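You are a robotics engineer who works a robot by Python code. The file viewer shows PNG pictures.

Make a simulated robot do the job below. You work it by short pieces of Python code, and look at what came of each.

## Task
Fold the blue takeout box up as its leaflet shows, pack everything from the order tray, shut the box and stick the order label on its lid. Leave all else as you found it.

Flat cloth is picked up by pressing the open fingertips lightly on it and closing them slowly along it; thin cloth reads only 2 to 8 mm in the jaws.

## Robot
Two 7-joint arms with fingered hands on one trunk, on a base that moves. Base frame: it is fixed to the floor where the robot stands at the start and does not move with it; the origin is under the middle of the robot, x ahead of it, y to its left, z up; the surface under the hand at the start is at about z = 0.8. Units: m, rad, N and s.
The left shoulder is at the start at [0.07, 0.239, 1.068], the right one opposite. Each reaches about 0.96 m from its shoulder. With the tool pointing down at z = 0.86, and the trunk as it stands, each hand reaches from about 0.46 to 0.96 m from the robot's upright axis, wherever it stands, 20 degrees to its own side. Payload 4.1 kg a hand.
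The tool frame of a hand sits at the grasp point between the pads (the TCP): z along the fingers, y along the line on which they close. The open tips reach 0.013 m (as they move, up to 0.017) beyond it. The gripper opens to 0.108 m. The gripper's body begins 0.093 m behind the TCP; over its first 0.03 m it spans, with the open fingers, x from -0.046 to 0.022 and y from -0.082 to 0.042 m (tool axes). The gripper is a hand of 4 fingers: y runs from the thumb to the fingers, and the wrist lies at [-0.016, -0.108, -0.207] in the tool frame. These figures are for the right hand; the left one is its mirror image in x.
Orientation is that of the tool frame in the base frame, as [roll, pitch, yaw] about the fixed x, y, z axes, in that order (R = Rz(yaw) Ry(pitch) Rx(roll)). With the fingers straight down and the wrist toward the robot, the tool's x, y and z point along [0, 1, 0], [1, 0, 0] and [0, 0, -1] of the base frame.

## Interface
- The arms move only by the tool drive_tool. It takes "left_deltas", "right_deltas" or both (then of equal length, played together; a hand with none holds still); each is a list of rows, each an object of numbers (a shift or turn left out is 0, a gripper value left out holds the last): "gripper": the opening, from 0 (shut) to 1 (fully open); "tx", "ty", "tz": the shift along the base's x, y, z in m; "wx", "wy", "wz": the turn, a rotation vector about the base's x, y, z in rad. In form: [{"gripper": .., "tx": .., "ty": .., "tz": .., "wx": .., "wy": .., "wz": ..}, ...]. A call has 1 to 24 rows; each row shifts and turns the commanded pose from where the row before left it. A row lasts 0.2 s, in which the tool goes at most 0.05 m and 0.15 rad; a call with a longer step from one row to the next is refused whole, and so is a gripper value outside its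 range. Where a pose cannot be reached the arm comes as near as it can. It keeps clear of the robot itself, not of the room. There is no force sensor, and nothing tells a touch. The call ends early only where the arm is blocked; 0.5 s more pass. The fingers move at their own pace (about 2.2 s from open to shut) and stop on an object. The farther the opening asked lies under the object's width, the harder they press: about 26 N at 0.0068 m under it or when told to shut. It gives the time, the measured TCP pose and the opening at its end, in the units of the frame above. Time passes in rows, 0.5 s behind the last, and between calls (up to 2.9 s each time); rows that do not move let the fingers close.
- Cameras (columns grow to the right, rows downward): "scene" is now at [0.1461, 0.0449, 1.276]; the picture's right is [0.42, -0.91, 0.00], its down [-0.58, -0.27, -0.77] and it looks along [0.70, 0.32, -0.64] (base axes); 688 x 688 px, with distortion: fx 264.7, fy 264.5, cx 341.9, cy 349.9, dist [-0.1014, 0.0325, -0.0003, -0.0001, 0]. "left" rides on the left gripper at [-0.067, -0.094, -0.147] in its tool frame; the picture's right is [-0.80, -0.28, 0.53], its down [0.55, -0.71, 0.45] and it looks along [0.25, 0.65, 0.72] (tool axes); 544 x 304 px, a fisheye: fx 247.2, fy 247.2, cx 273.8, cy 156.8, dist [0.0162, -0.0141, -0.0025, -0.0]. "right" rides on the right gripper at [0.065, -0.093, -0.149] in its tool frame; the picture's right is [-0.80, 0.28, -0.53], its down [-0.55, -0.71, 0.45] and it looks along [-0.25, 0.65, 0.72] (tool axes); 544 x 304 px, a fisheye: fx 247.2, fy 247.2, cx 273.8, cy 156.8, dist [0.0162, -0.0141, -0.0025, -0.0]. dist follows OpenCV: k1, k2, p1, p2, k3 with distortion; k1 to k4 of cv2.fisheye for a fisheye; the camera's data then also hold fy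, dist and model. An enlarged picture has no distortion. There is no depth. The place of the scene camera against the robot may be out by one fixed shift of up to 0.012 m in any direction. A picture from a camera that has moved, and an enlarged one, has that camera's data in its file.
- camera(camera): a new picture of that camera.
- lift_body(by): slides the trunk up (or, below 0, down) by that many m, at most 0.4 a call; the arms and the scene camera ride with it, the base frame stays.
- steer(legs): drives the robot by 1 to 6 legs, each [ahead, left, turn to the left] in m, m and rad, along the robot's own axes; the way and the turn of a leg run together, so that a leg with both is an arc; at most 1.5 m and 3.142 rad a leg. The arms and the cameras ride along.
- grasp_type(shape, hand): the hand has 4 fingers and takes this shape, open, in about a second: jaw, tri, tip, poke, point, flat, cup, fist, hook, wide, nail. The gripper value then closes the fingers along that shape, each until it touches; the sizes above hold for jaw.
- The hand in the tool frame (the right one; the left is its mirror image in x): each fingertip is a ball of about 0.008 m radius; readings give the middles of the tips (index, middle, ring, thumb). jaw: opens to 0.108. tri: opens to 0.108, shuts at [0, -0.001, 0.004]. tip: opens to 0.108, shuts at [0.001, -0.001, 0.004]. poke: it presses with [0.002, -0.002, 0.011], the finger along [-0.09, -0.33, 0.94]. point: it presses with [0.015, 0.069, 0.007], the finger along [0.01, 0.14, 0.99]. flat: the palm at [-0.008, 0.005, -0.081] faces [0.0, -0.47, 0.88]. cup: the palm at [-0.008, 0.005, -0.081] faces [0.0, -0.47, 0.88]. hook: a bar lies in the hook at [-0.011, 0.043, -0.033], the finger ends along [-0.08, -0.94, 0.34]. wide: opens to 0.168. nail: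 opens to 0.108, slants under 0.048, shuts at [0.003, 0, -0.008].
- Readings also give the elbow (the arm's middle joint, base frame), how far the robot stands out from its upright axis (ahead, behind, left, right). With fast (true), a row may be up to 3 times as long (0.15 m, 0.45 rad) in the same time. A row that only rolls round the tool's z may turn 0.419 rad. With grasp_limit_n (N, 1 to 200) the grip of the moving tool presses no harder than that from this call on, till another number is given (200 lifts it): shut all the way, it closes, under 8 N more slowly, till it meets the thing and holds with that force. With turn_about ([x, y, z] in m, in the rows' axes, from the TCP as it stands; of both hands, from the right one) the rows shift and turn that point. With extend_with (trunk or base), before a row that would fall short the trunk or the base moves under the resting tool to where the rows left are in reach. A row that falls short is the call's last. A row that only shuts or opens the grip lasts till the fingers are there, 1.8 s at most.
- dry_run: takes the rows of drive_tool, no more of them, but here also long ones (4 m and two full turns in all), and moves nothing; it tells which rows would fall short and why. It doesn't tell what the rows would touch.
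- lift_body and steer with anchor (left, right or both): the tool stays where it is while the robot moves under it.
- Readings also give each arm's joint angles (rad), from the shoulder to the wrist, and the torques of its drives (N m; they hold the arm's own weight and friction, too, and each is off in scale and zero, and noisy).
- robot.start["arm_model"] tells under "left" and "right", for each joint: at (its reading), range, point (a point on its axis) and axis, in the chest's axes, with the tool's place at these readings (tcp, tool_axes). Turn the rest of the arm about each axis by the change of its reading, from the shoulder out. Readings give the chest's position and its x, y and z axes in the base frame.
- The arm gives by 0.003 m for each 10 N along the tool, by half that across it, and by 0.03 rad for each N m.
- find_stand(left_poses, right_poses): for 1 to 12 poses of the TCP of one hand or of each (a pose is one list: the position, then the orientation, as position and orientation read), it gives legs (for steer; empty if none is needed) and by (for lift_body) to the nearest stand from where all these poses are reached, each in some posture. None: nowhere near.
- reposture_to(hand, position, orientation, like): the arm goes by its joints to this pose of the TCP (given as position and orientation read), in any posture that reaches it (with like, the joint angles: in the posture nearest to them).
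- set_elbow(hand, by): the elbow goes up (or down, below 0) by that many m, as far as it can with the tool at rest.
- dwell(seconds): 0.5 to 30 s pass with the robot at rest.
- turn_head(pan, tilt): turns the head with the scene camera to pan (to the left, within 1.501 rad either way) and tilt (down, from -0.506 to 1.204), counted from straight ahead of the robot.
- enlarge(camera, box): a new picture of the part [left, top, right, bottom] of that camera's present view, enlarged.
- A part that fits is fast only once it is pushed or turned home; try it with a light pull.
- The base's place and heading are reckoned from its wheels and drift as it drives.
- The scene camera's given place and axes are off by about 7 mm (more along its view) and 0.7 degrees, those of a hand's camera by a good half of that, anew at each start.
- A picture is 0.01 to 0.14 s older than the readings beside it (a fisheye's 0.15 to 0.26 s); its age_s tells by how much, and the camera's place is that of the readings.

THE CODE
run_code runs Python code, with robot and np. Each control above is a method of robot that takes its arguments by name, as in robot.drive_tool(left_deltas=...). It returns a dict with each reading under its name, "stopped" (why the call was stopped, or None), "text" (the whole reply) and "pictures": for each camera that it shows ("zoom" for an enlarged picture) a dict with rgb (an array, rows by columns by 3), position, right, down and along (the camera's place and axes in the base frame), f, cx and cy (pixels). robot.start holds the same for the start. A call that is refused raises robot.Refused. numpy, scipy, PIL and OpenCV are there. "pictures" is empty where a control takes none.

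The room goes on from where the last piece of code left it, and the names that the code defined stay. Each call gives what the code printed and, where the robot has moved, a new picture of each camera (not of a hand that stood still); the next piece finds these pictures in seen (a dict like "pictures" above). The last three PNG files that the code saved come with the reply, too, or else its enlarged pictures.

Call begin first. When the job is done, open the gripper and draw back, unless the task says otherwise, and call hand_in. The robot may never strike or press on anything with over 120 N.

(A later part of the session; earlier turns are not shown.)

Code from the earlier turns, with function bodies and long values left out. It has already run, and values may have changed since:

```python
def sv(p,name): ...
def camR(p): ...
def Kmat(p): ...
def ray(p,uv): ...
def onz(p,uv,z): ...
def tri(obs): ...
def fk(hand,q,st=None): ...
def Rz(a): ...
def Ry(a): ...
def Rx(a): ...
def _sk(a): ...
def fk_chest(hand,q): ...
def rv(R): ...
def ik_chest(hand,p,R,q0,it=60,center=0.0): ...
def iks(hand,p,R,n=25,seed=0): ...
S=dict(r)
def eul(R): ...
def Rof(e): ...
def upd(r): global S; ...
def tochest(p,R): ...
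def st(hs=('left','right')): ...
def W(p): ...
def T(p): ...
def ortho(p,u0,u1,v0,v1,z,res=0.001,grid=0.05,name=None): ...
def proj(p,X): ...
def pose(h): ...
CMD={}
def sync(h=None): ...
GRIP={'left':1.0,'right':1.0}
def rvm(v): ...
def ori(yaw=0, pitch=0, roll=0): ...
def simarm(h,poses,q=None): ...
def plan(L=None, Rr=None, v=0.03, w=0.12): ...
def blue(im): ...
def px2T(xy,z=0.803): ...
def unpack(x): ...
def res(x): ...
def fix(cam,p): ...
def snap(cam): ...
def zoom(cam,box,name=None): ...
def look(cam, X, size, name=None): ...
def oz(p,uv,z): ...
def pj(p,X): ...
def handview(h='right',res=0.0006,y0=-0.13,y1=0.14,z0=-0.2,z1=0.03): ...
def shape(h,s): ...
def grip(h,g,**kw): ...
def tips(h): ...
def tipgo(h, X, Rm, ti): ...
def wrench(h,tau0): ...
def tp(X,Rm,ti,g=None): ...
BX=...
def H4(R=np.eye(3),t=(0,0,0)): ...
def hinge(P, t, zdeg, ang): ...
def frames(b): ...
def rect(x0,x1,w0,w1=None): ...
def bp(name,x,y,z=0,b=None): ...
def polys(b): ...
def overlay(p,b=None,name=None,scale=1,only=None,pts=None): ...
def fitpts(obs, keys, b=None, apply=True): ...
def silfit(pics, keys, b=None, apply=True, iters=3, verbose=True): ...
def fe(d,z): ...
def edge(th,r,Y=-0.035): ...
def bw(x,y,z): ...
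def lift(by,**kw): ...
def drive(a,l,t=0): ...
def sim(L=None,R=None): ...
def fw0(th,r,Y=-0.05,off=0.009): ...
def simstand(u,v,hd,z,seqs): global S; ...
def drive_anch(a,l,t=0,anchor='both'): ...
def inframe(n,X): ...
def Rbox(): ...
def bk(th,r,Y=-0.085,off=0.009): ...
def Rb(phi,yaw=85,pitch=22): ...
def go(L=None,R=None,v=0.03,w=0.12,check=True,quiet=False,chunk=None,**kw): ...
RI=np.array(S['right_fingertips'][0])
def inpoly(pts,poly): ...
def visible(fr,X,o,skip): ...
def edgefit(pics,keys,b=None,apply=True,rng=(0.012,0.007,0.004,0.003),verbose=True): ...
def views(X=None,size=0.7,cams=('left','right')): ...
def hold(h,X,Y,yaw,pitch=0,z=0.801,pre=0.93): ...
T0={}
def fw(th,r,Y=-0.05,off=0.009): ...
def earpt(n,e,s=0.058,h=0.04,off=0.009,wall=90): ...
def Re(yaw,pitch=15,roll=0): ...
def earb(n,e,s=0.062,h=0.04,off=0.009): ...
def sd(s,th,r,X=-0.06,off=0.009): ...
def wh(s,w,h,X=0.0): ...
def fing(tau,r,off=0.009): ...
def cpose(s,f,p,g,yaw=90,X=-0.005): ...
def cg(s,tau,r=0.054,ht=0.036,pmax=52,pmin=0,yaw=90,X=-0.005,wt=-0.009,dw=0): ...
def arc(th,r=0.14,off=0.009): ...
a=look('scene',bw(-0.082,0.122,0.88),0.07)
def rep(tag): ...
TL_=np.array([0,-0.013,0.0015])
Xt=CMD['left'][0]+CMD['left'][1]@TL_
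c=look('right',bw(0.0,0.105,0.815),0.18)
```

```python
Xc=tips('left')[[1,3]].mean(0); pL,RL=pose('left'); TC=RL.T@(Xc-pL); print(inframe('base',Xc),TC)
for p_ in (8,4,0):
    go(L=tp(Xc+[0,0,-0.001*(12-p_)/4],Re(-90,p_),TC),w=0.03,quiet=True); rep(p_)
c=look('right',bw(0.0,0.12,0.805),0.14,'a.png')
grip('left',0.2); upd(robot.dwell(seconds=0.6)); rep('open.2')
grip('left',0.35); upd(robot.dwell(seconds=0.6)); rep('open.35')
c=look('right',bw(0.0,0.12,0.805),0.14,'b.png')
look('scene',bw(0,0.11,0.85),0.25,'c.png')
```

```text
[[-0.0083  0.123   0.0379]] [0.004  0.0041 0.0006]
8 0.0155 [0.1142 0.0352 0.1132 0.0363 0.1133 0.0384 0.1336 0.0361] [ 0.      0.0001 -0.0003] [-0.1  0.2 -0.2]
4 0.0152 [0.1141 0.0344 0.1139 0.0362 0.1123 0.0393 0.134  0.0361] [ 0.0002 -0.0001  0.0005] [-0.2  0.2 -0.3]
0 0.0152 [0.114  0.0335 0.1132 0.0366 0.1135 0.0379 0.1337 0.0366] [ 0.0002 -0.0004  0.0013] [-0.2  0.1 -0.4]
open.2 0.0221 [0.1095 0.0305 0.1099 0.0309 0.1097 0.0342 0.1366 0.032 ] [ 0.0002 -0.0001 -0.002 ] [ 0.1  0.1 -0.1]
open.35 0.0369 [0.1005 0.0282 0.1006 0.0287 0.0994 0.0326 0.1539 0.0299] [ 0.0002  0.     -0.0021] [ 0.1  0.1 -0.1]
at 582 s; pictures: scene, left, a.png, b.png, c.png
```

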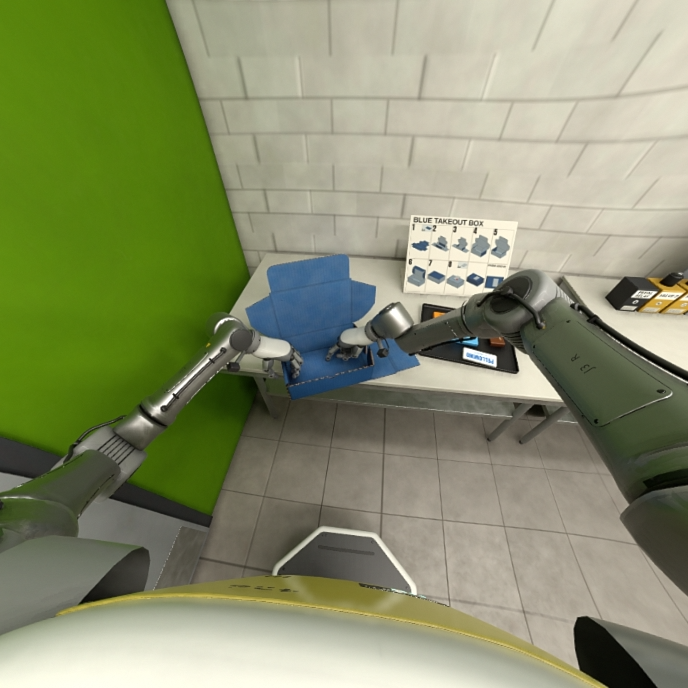

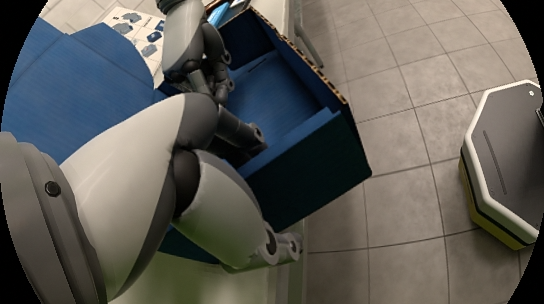

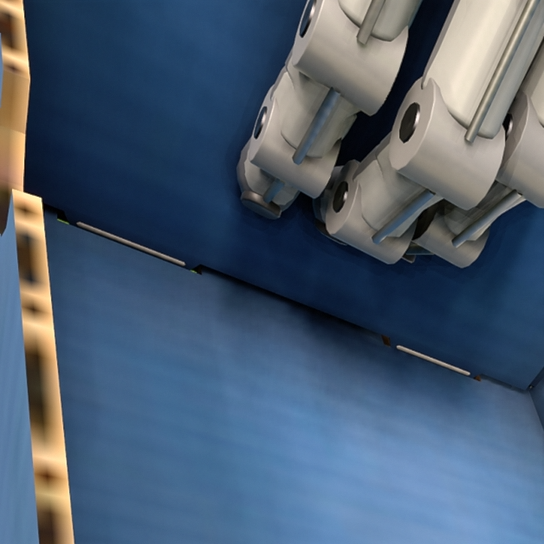

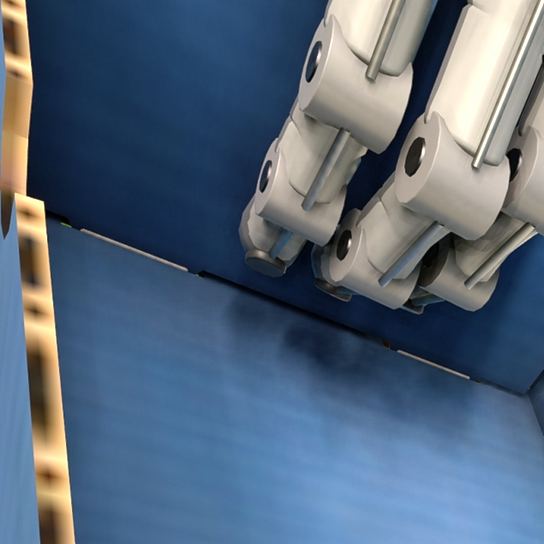

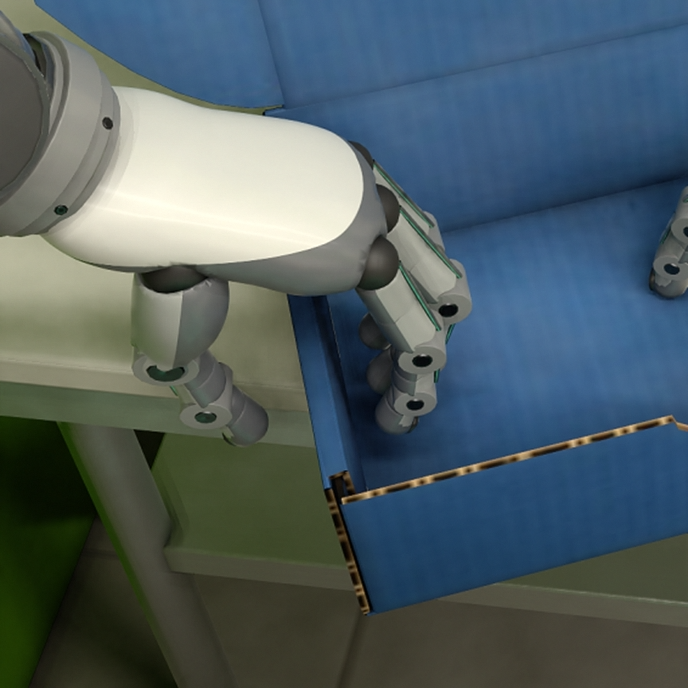

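```python
go(L=(CMD['left'][0]+[0,0,0.10],None),v=0.02,quiet=True)
go(R=[(CMD['right'][0]+[0,0,0.11],None),((0.40,0.32,0.98),ori(40,5,0))],quiet=True)
upd(robot.set_elbow(hand='right',by=-0.2))
BX.update(SL=90,TL=90,IL=90)
V=views(size=0.7); edgefit(V,['u','v','yaw','SL','F','B','FR','BR'],rng=(0.008,0.005,0.003)); overlay(V[0],name='b.png')
Rl=Re(0,8)
sim(L=[(bw(-0.084,0.0,0.95),Rl,0.45),(bw(-0.084,0.0,0.85),Rl)])
go(L=[(bw(-0.087,0.0,0.95),Rl,0.45)])
go(L=[(bw(-0.087,0.0,0.85),Rl)])
grip('left',0.0,grasp_limit_n=20); upd(robot.dwell(seconds=0.5))
go(L=(bw(-0.087,0.0,0.865),Rl),v=0.01,quiet=True); st()
```

```text
{'u': 0.408, 'v': 0.6303, 'yaw': 24.2, 'SL': 89.7, 'F': 85.1, 'B': 84.9, 'FR': 79.5, 'BR': 78.7} n 736 inl 432
left [ 0.2416  0.0747 -0.7271  1.758  -0.5096 -1.5644  1.1354] {'err': 0.0, 'maxv': 0.968, 'minz': 1.1, 'mg': 0.196, 'dq': 0.135}
left at [0.33   0.5927 0.9476] err mm [ 1.3 -1.9 -2.4] deg [0.  0.2 0. ] gap 0.0458 elb [-0.    0.74  0.95]
left at [0.3281 0.5949 0.8489] err mm [-0.5  0.3 -1.1] deg [-0.   0.1 -0.1] gap 0.0459 elb [-0.04  0.77  0.93]
left p [0.2127 0.647  0.8637] e [3.006 0.001 2.176] gap 0.0 elb [-0.17  0.75  0.94] q [ 0.29  0.15 -0.8   1.82 -0.44 -1.65  1.2 ]
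right p [0.3326 0.3885 0.981 ] e [ 3.052 -0.001  2.45 ] gap 0.0001 elb [ 0.07 -0.01  1.17] q [ 0.73  1.04 -0.93  2.06  0.86 -0.89  0.51]
out [0.685, 0.289, 0.336, 0.606] chest [-0.3166, 0.4498, 1.2973] base [-0.3233, 0.451, 0.204]
at 600 s; pictures: scene, right, left, b.png
```

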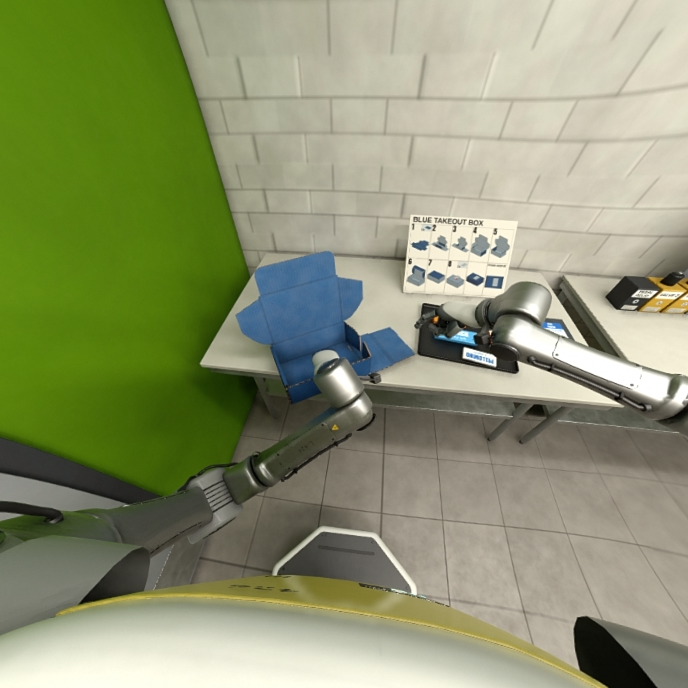

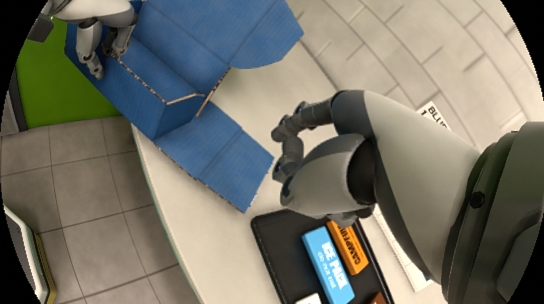

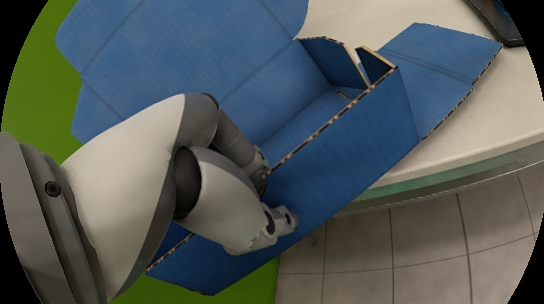

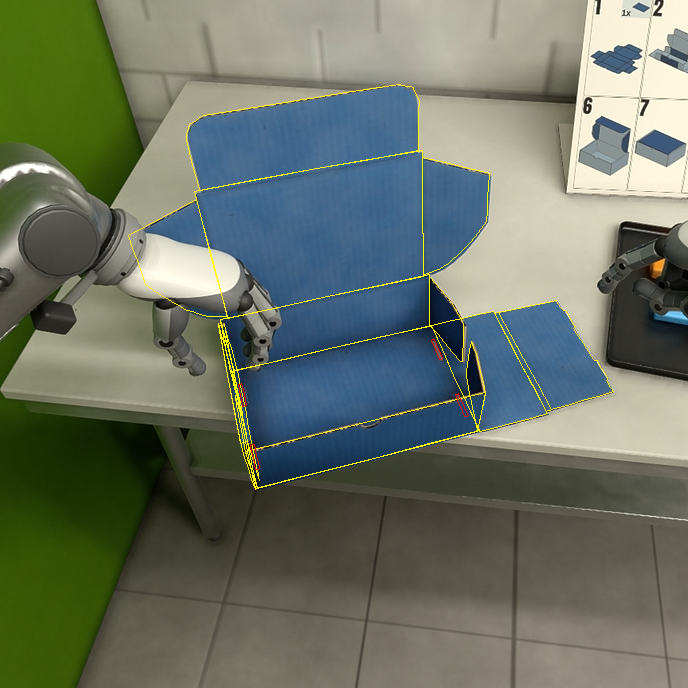

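```python
go(L=[([0.335,0.64,0.865],ori(20,8,0)),([0.352,0.692,0.865],ori(-20,8,0))],v=0.012,w=0.035)
V=views(size=0.75)
silfit(V[:1],['u','v','yaw'],b=dict(BX,u=0.435,v=0.665,yaw=-18,z=0.808,ry=5))
edgefit(V,['u','v','yaw','z','ry','rx']); overlay(V[0],name='b.png')
```

```text
left at [0.3535 0.6929 0.8637] err mm [ 1.5  0.9 -1.3] deg [0.2 0.2 0.1] gap 0.0 elb [-0.04  0.96  1.01]
{'u': 0.4317, 'v': 0.6735, 'yaw': -13.05}
{'u': 0.4325, 'v': 0.6744, 'yaw': -13.1, 'z': 0.8074, 'ry': 6.0, 'rx': -0.1} n 725 inl 516
at 608 s; pictures: scene, left, b.png
```

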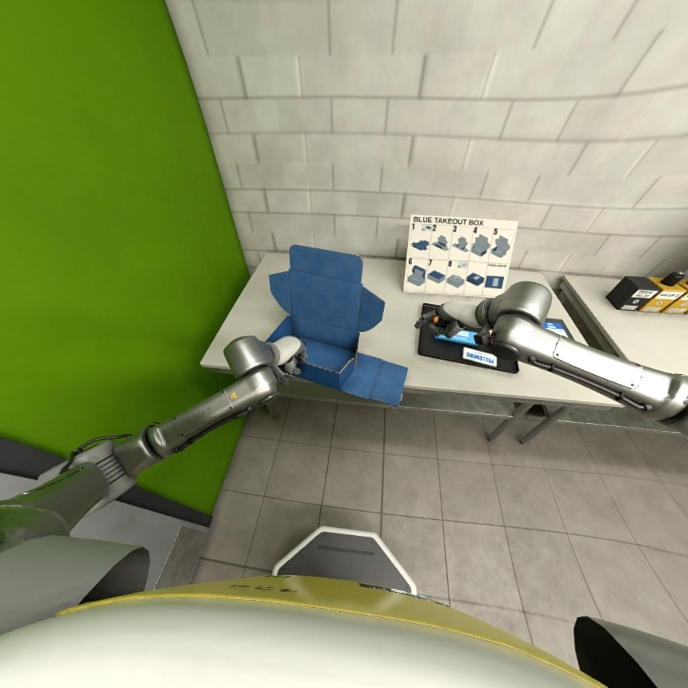

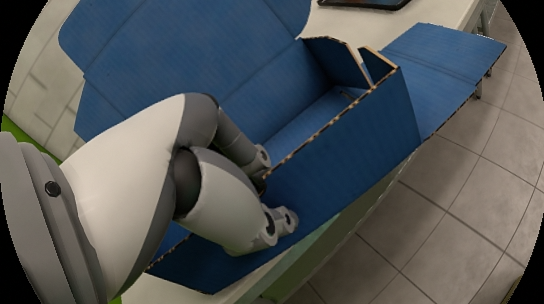

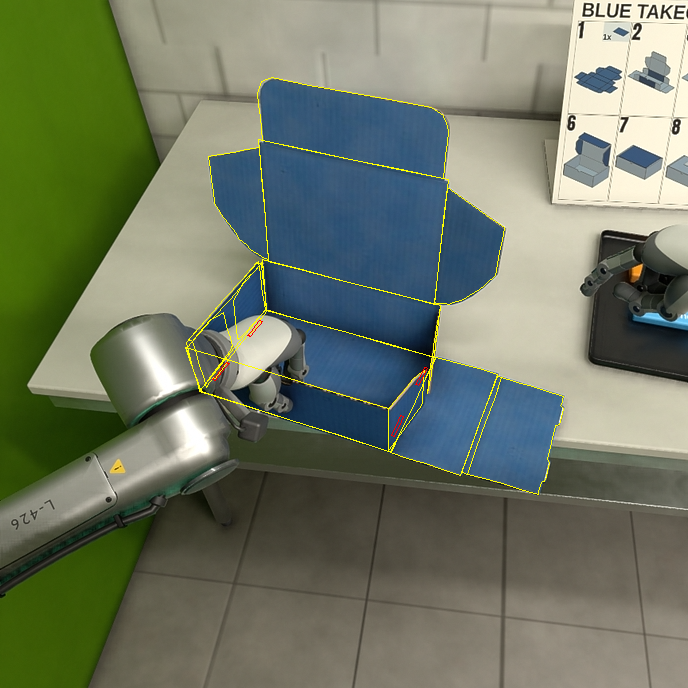

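```python
go(L=[([0.349,0.70,0.865],ori(-26,8,0))],v=0.012,w=0.03,quiet=True)
go(L=([0.351,0.70,0.851],None),v=0.007,quiet=True)
grip('left',0.4,grasp_limit_n=200)
go(L=(CMD['left'][0]+[0,0,0.10],None),quiet=True)
shape('left','point'); LI=np.array(S['left_fingertips'][0])
BX.update(z=0.801,ry=0,rx=0)
V=views(size=0.75)
silfit(V[:1],['u','v','yaw'],b=dict(BX,yaw=-18))
edgefit(V,['u','v','yaw','F','B','FR','BR','DR','SL']); overlay(V[0],name='b.png')
hold('left',0.02,0.01,-52,0,z=0.80,pre=0.94)
```

```text
{'u': 0.4265, 'v': 0.6614, 'yaw': -25.77}
{'u': 0.4273, 'v': 0.6622, 'yaw': -25.8, 'F': 85.2, 'B': 84.7, 'FR': 78.7, 'BR': 78.1, 'DR': 10.8, 'SL': 87.1} n 987 inl 691
elbow tucked [0.03 0.99 1.07]
hold left [0.0232 0.0083 0.0071] [-1.7144  3.4308 17.4053] [0.11 0.91 1.08]
at 622 s; pictures: scene, left, b.png
```

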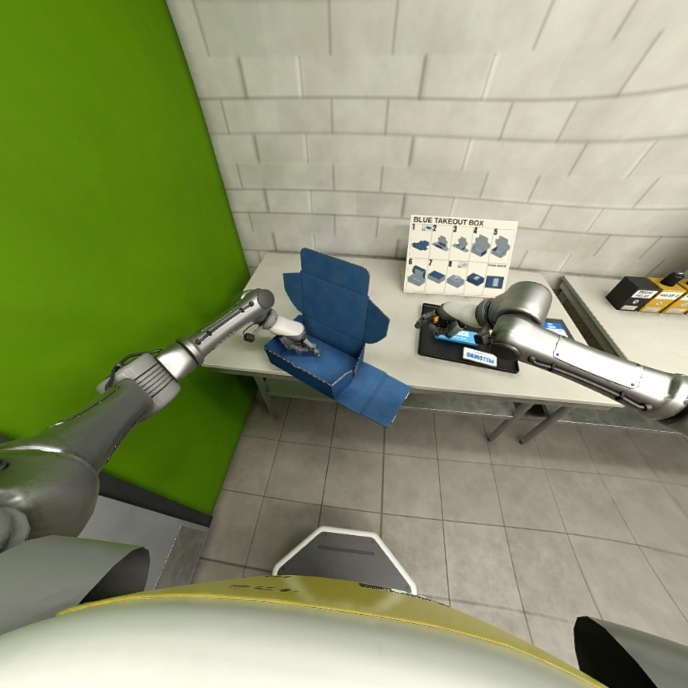

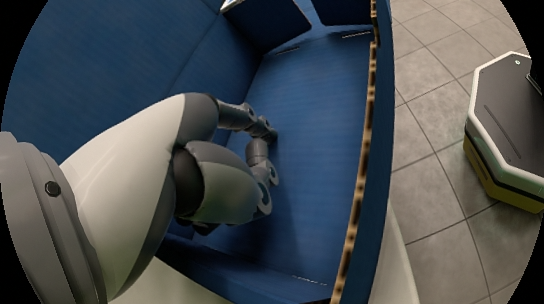

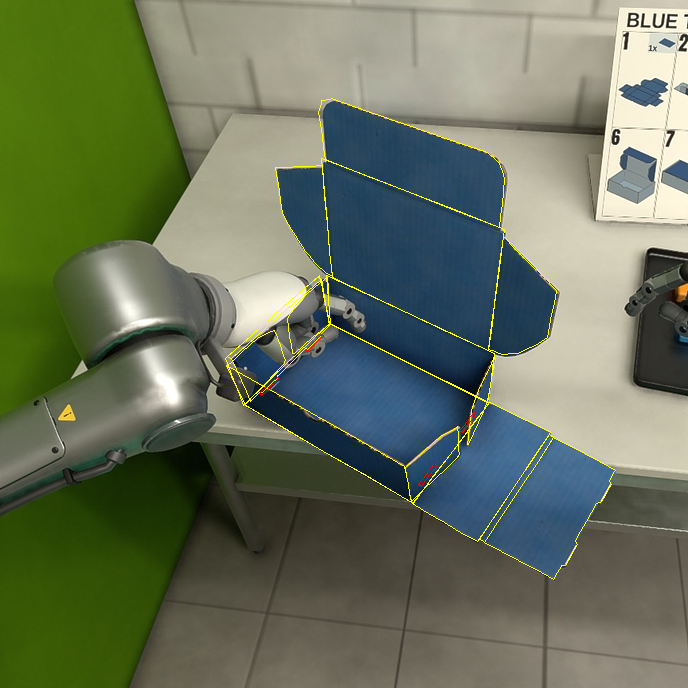

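```python
BX['SL']=89.5
Rr=Re(55,42)
print(inframe('base',tips('right')[0]))
path=[tp(bw(-0.04,-0.335,0.90),Rr,RI),tp(bw(-0.05,-0.325,0.775),Rr,RI),tp(sd('R',0,0.145,-0.012,0.024),Rr,RI)]
print(inframe('base',sd('R',0,0.145,-0.012,0.024))); sim(R=path)
go(R=path,v=0.02); sv(snap('right'),'c.png')
for th in (5,15,30,45,60):
    go(R=tp(sd('R',th,0.143,-0.012),Rr,RI),v=0.012,quiet=True)
V=views(); edgefit(V,['u','v','yaw','SR','IR','F','B'],b=dict(BX,SR=52,TR=10,IR=10),rng=(0.012,0.007,0.004)); overlay(V[0],name='b.png')
```

```text
[[ 0.1365 -0.2517  0.1847]]
[[-0.012 -0.272 -0.024]]
right [-0.2466  0.2311 -0.4762  1.5437 -0.3741  0.1696  0.4564] {'err': 0.0, 'maxv': 0.29, 'minz': 1.112, 'mg': 0.322, 'dq': 0.197}
right at [0.2621 0.3852 0.7295] err mm [ 0.6  0.2 -0.2] deg [-0.3  0.2  0.1] gap 0.0001 elb [-0.23  0.18  0.93]
{'u': 0.4284, 'v': 0.663, 'yaw': -26.0, 'SR': 50.6, 'IR': 9.1, 'F': 84.6, 'B': 83.8} n 751 inl 491
at 633 s; pictures: scene, right, left, c.png, b.png
```

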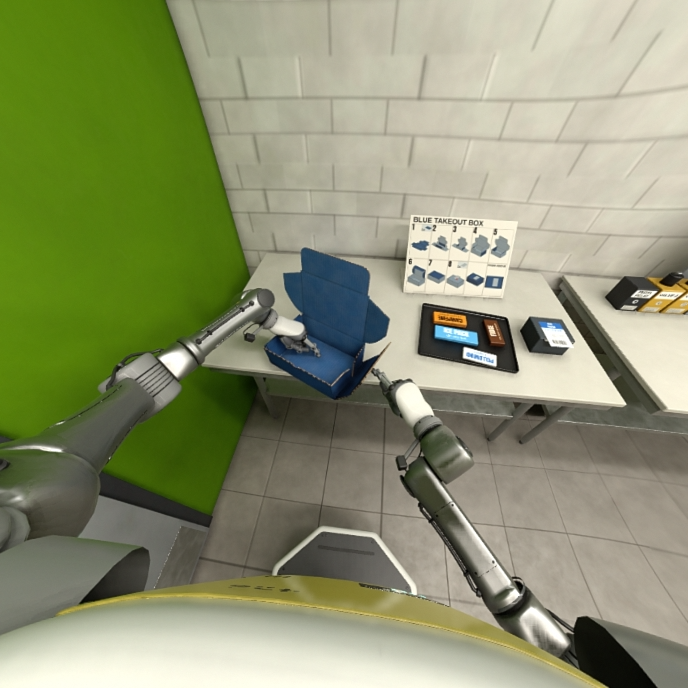

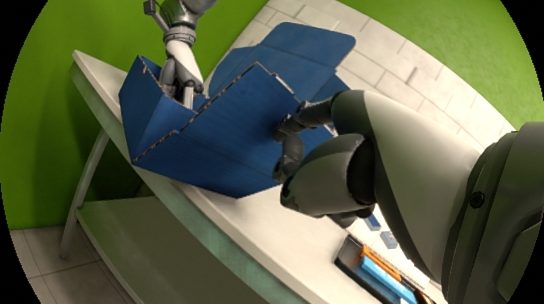

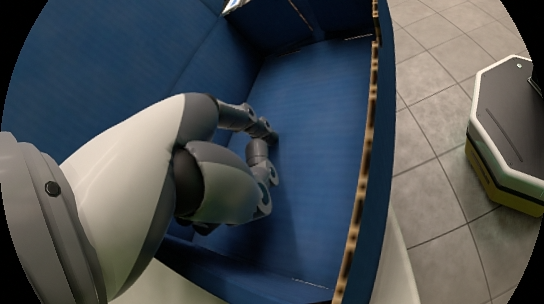

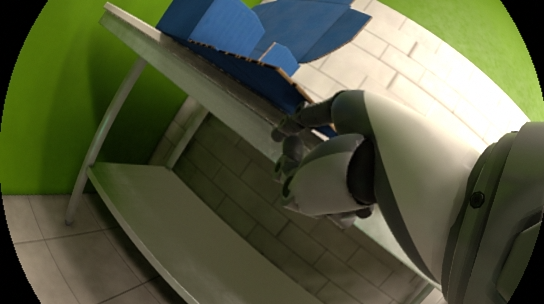

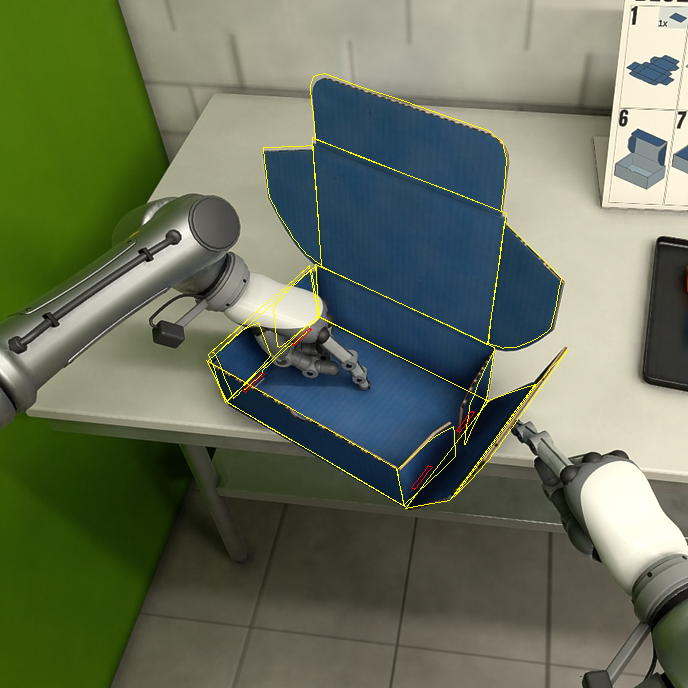

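```python
for th in (72,84,92,98):
    go(R=tp(sd('R',th,0.14,-0.012),Rr,RI),v=0.01,quiet=True)
look('scene',bw(0,-0.11,0.87),0.3,'a.png')
go(R=[tp(sd('R',th,0.14,-0.012),Rr,RI) for th in (88,75,62,50,40)]+[tp(bw(-0.05,-0.275,0.90),Re(55,42),RI)],v=0.015,quiet=True)
shape('right','jaw'); st(['right'])
V=views(size=0.6); edgefit(V,['u','v','yaw','SR','IR','B','F','BR','FR'],b=dict(BX,SR=52,TR=2,IR=2,BR=84,FR=84),rng=(0.015,0.01,0.006,0.004)); overlay(V[0],name='b.png')
pathA=[cpose('R',arc(46),46,1.0,60),cpose('R',arc(60),48,1.0,66),cpose('R',arc(75),50,1.0,74),cpose('R',arc(88),52,1.0,82),cpose('R',fing(20,0.052),52,1.0,88)]
pathB=[cpose('R',fing(35,0.054),52,1.0),cpose('R',fing(50,0.054),52,0.9)]+[cg('R',t_) for t_ in (65,80,92,105)]
pathC=[cg('R',t_) for t_ in (115,125,135,146,156)]
sim(R=pathA); sim(R=pathA+pathB); sim(R=pathA+pathB+pathC)
```

```text
right p [0.1503 0.4362 0.8517] e [2.412 0.003 2.267] gap 0.1006 elb [-0.29  0.1   0.95] q [-0.33  0.36 -0.59  2.02 -0.34 -0.19  0.46]
out [0.743, 0.289, 0.485, 0.43] chest [-0.3212, 0.4515, 1.2961] base [-0.3233, 0.451, 0.204]
{'u': 0.4279, 'v': 0.6625, 'yaw': -26.0, 'SR': 54.6, 'IR': 3.3, 'B': 84.1, 'F': 84.6, 'BR': 84.6, 'FR': 83.2} n 773 inl 576
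right [ 0.3742  0.5653 -0.9762  1.6144 -0.0049  0.2229  0.6242] {'err': 0.0, 'maxv': 0.366, 'minz': 9.0, 'mg': 0.539, 'dq': 0.131}
right [ 0.6764  0.564  -1.2659  1.5443  0.0587 -0.045   0.7975] {'err': 0.0, 'maxv': 0.43, 'minz': 0.928, 'mg': 0.539, 'dq': 0.131}
right [ 1.2367  0.5579 -1.8415  1.6124  0.5206 -0.3357  0.967 ] {'err': 0.0, 'maxv': 0.48, 'minz': 0.928, 'mg': 0.539, 'dq': 0.14}
at 642 s; pictures: scene, right, a.png, b.png
```

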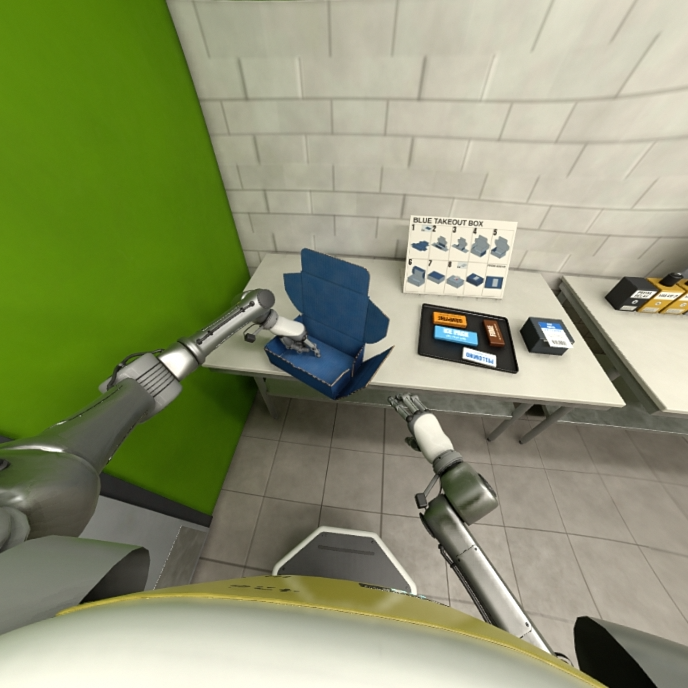

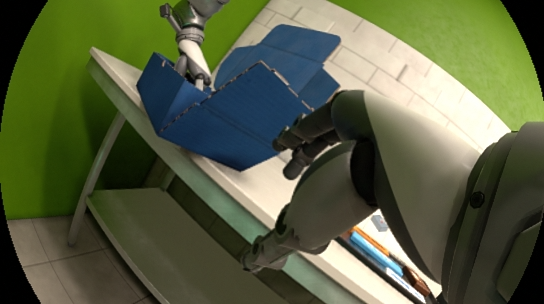

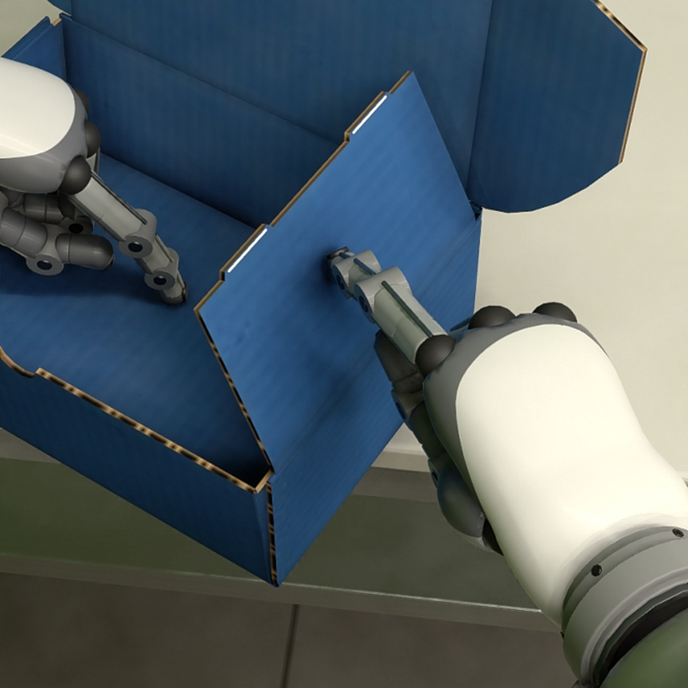

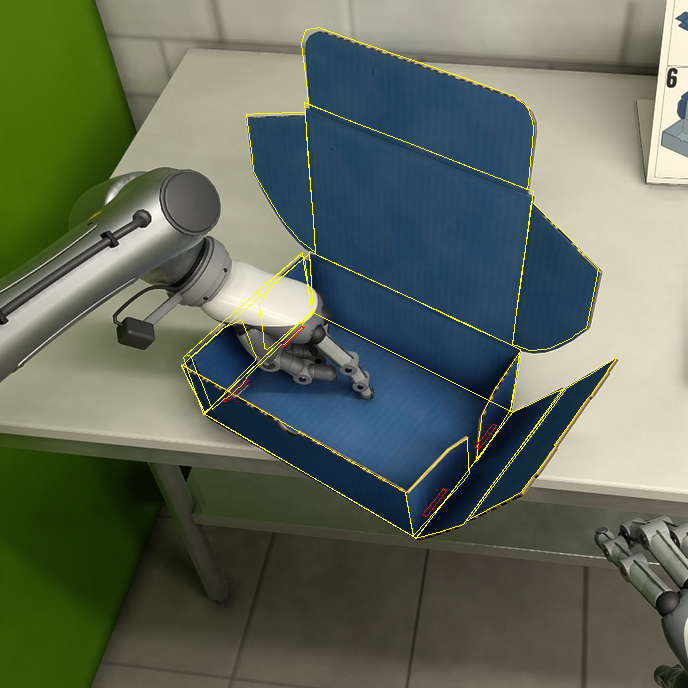

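```python
go(R=pathA[0],v=0.015,w=0.08)
go(R=pathA[1:],v=0.012,w=0.06)
go(R=pathB[:3],v=0.008,w=0.05); print(inframe('base',tips('right')))
look('scene',bw(0,-0.09,0.87),0.3,'a.png')
go(R=pathB[3:],v=0.008,w=0.05); print(inframe('base',tips('right')))
V=views(size=0.5); edgefit(V,['u','v','yaw','SR','IR'],b=dict(BX,SR=90,TR=55,IR=50,BR=90,FR=90),rng=(0.012,0.006,0.004)); overlay(V[0],name='b.png'); st(['right'])
```

```text
right at [0.2818 0.4377 0.8519] err mm [ 2.4 -1.6 -2.1] deg [ 0.   0.1 -0.1] gap 0.1048 elb [-0.2   0.16  0.93]
right at [0.3461 0.5262 0.8961] err mm [ 1.  -1.7 -1.2] deg [-0.1 -0.3  0.1] gap 0.1059 elb [0.   0.09 0.99]
right at [0.3682 0.5667 0.8837] err mm [ 1.3 -2.7 -3.4] deg [-0.2  0.1 -0.3] gap 0.0689 elb [0.03 0.13 0.99]
[[-0.0196 -0.0801  0.1126]
 [-0.0015 -0.085   0.1122]
 [ 0.0154 -0.083   0.1204]
 [-0.0088 -0.1305  0.0543]]
right at [0.3722 0.5772 0.8637] err mm [2.5 1.9 0. ] deg [0.2 0.  0.1] gap 0.069 elb [0.1  0.11 1.04]
[[-0.0222 -0.0646  0.083 ]
 [-0.002  -0.0641  0.0825]
 [ 0.0146 -0.0665  0.0864]
 [-0.0076 -0.1347  0.0353]]
{'u': 0.4296, 'v': 0.6657, 'yaw': -26.6, 'SR': 91.6, 'IR': 49.1} n 599 inl 403
right p [0.2597 0.6358 0.8637] e [ 2.542 -0.002  2.874] gap 0.069 elb [0.07 0.13 1.04] q [ 0.67  0.57 -1.26  1.56  0.06 -0.05  0.78]
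out [0.744, 0.289, 0.488, 0.464] chest [-0.3187, 0.4524, 1.2972] base [-0.3233, 0.451, 0.204]
at 650 s; pictures: scene, right, left, a.png, b.png
```

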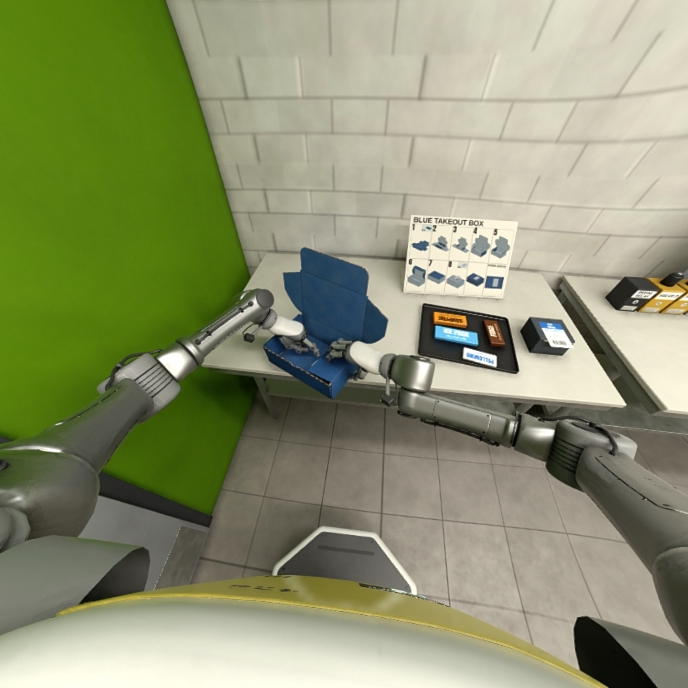

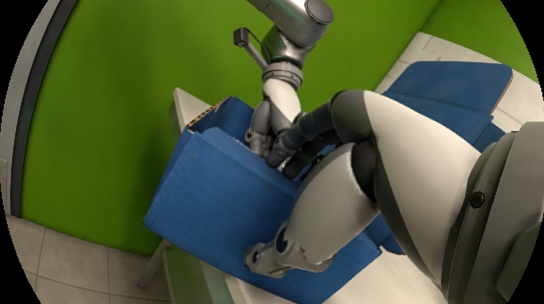

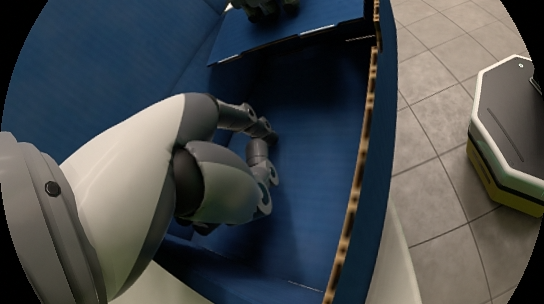

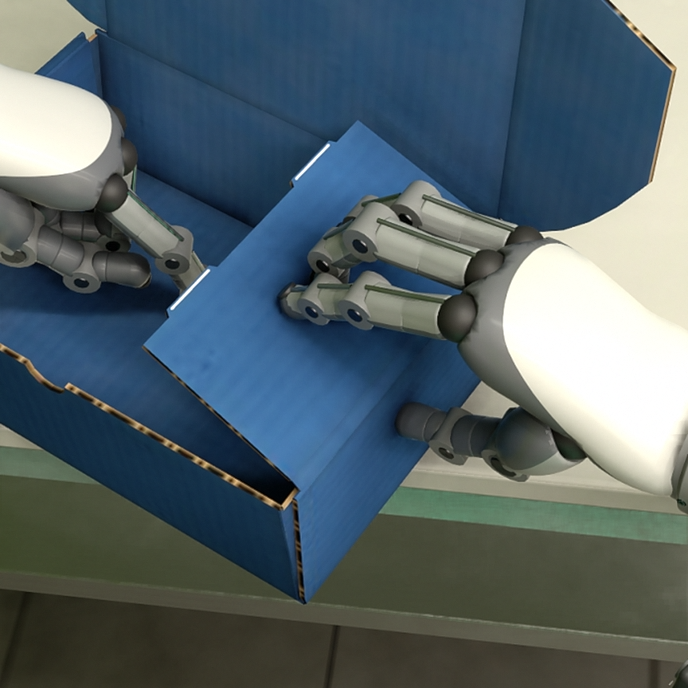

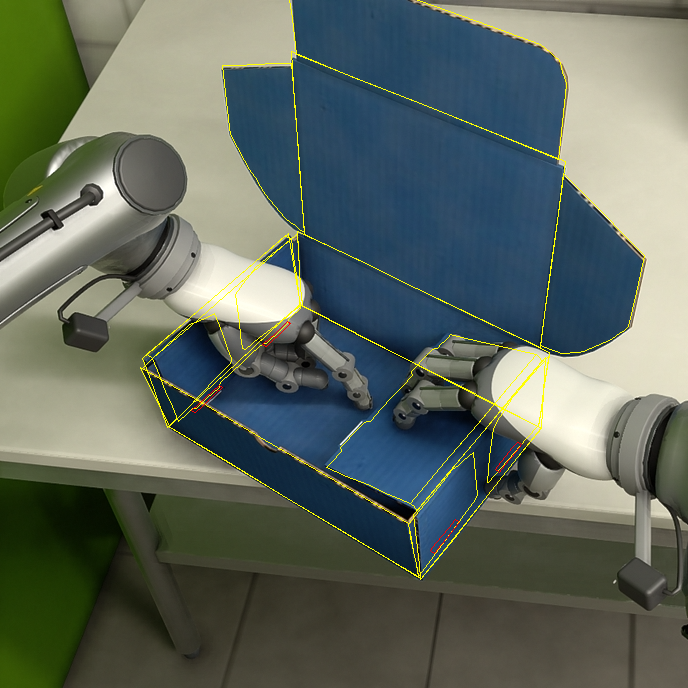

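```python
for t_ in (115,125,135,146,156,165):
    go(R=cg('R',t_),v=0.006,w=0.05,quiet=True); print(t_,GRIP['right'],S['right_finger_gap'],inframe('base',tips('right'))[[1,3]].ravel())
V=views(size=0.5); edgefit(V,['u','v','yaw','SR'],b=dict(BX,SR=90,TR=90,IR=74),rng=(0.008,0.005,0.003)); overlay(V[0],name='b.png')
c=look('left',bw(0.0,-0.105,0.815),0.18); overlay(c,name='c.png',scale=1.3,only=['slot1','slot3'])
```

```text
115 0.567 0.0579 [-0.0022 -0.0677  0.0715 -0.0095 -0.1331  0.0384]
125 0.503 0.0523 [-0.0031 -0.0709  0.0624 -0.0096 -0.1333  0.038 ]
135 0.434 0.0457 [-0.002  -0.0763  0.0535 -0.0107 -0.1337  0.036 ]
146 0.354 0.0378 [-0.0042 -0.0836  0.0452 -0.0115 -0.1333  0.038 ]
156 0.277 0.0274 [-0.0017 -0.0954  0.0392 -0.0107 -0.1319  0.037 ]
165 0.207 0.0239 [-0.0045 -0.0983  0.036  -0.014  -0.1329  0.0375]
{'u': 0.4306, 'v': 0.6655, 'yaw': -26.0, 'SR': 95.8} n 562 inl 316
at 657 s; pictures: scene, right, left, b.png, c.png
```

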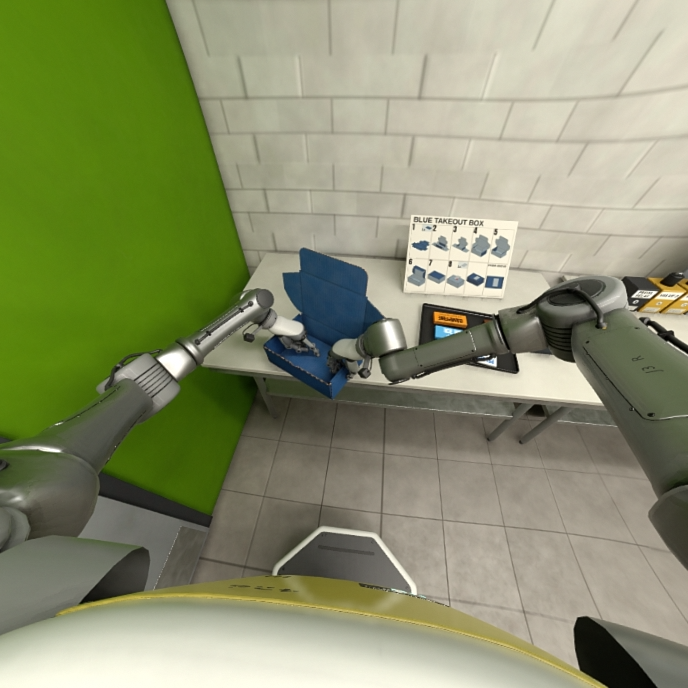

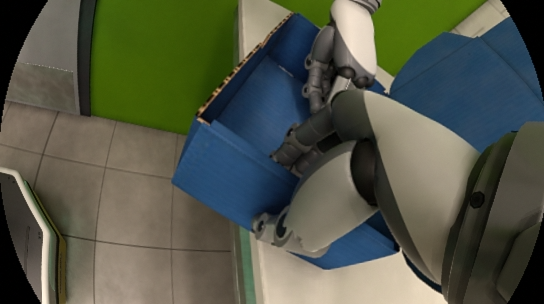

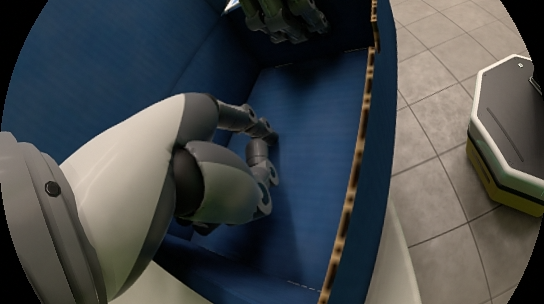

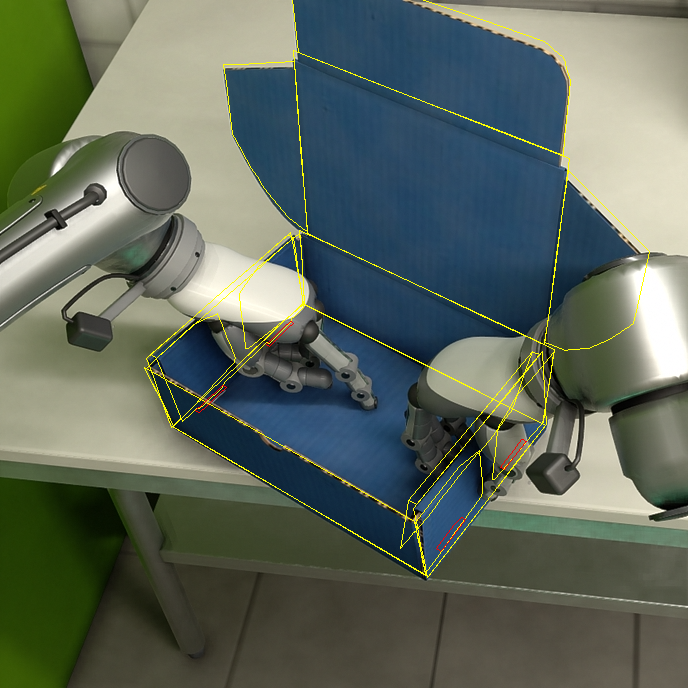

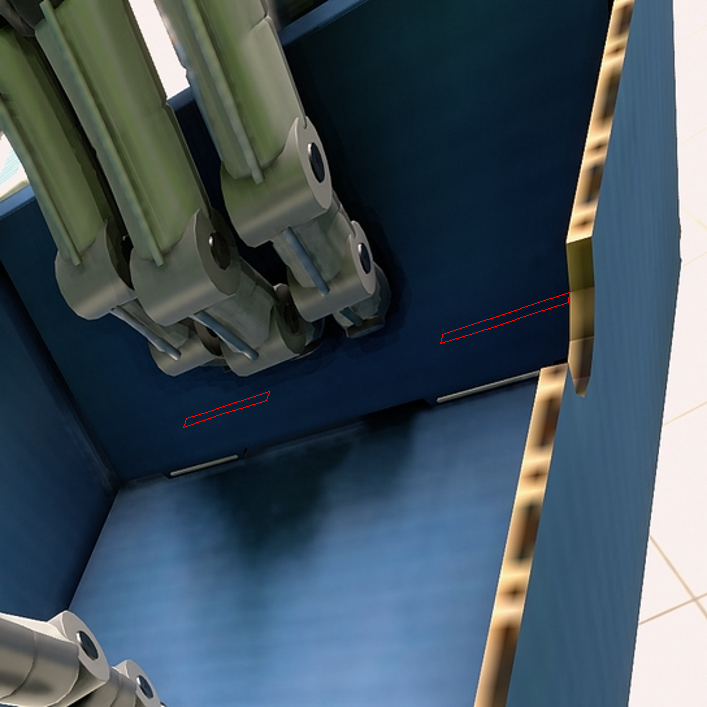

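```python
def rep(tag,h='right'): 
    print(tag,S[h+'_finger_gap'],inframe('base',tips(h))[:,1:].ravel(),(pose(h)[0]-CMD[h][0]).round(4))
grip('right',0.0); upd(robot.dwell(seconds=1)); rep('shut')
TR_=np.array(S['right_fingertips'][3]); Xt=tips('right')[3]; l=inframe('base',Xt)[0]; print(l,TR_); Xt=bp('base',l[0],-0.1365,l[2]-0.003)
for p_ in (3,6,9,12):
    go(R=tp(Xt,Re(90,p_),TR_),w=0.03,quiet=True); rep(p_)
c=look('left',bw(0.0,-0.115,0.815),0.18); overlay(c,name='c.png',scale=1.3,only=['slot1','slot3'])
```

```text
shut 0.0217 [-0.1006  0.0367 -0.0999  0.0362 -0.1008  0.0401 -0.1334  0.0375] [0.0004 0.0005 0.0005]
[-0.0165 -0.1334  0.0375] [ 0.0002 -0.017   0.0021]
3 0.0215 [-0.0993  0.0357 -0.1003  0.0355 -0.1011  0.0392 -0.1329  0.0358] [0.0013 0.0022 0.0005]
6 0.0218 [-0.1018  0.0383 -0.101   0.0375 -0.1019  0.0412 -0.1328  0.0367] [0.0027 0.0009 0.0007]
9 0.0212 [-0.1035  0.0399 -0.104   0.0394 -0.1041  0.0429 -0.1329  0.0367] [ 0.0014 -0.0003  0.0006]
12 0.0195 [-0.1066  0.0386 -0.1064  0.0388 -0.1062  0.0427 -0.133   0.0348] [ 0.0013 -0.0011 -0.0016]
at 662 s; pictures: scene, right, left, c.png
```

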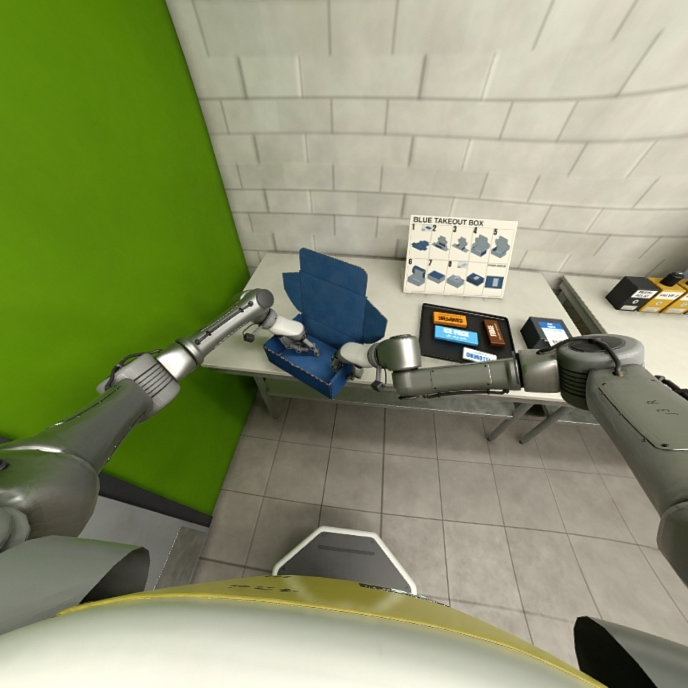

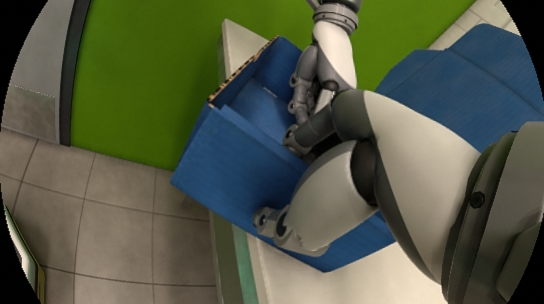

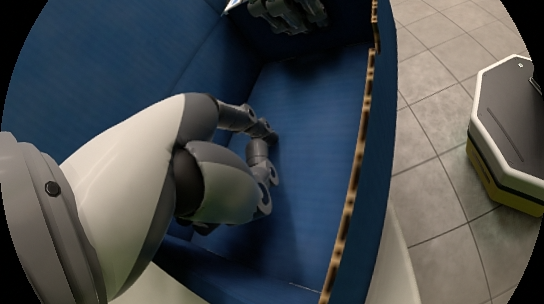

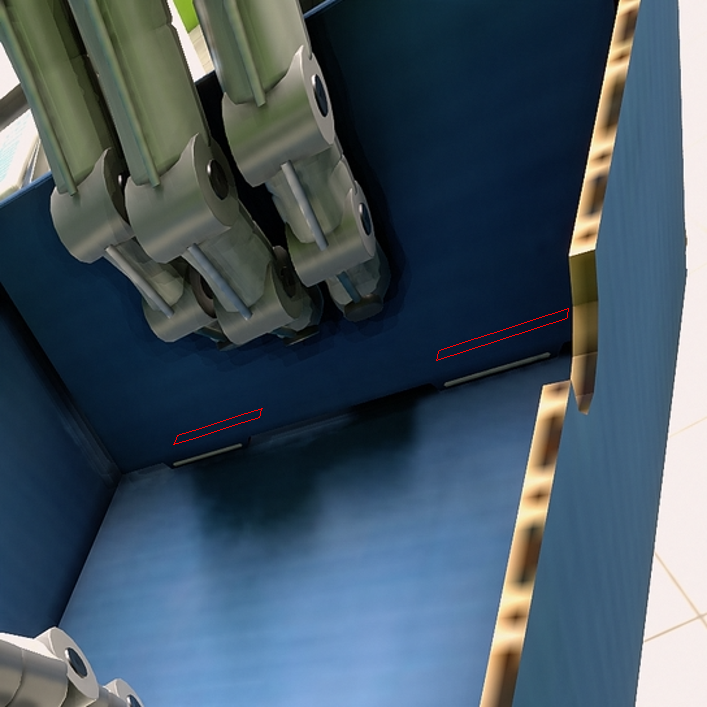

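```python
for p_,dy,dz in ((14,-0.002,0.001),(16,-0.003,0.002),(18,-0.004,0.003)):
    go(R=tp(Xt+Rbox()@np.array([0,dy,dz]),Re(90,p_),TR_),w=0.03,quiet=True); rep(p_)
    if inframe('base',tips('right'))[1,1]<-0.1115: break
c=look('left',bw(0.0,-0.115,0.815),0.18); overlay(c,name='c.png',scale=1.3,only=['slot1','slot3'])
```

```text
14 0.0173 [-0.1098  0.0394 -0.1095  0.0395 -0.1091  0.0434 -0.1333  0.0365] [ 0.0013 -0.001  -0.0023]
16 0.0146 [-0.1129  0.0409 -0.1128  0.04   -0.1133  0.0441 -0.1328  0.0364] [ 0.0004 -0.0006 -0.0038]
at 664 s; pictures: scene, right, left, c.png
```

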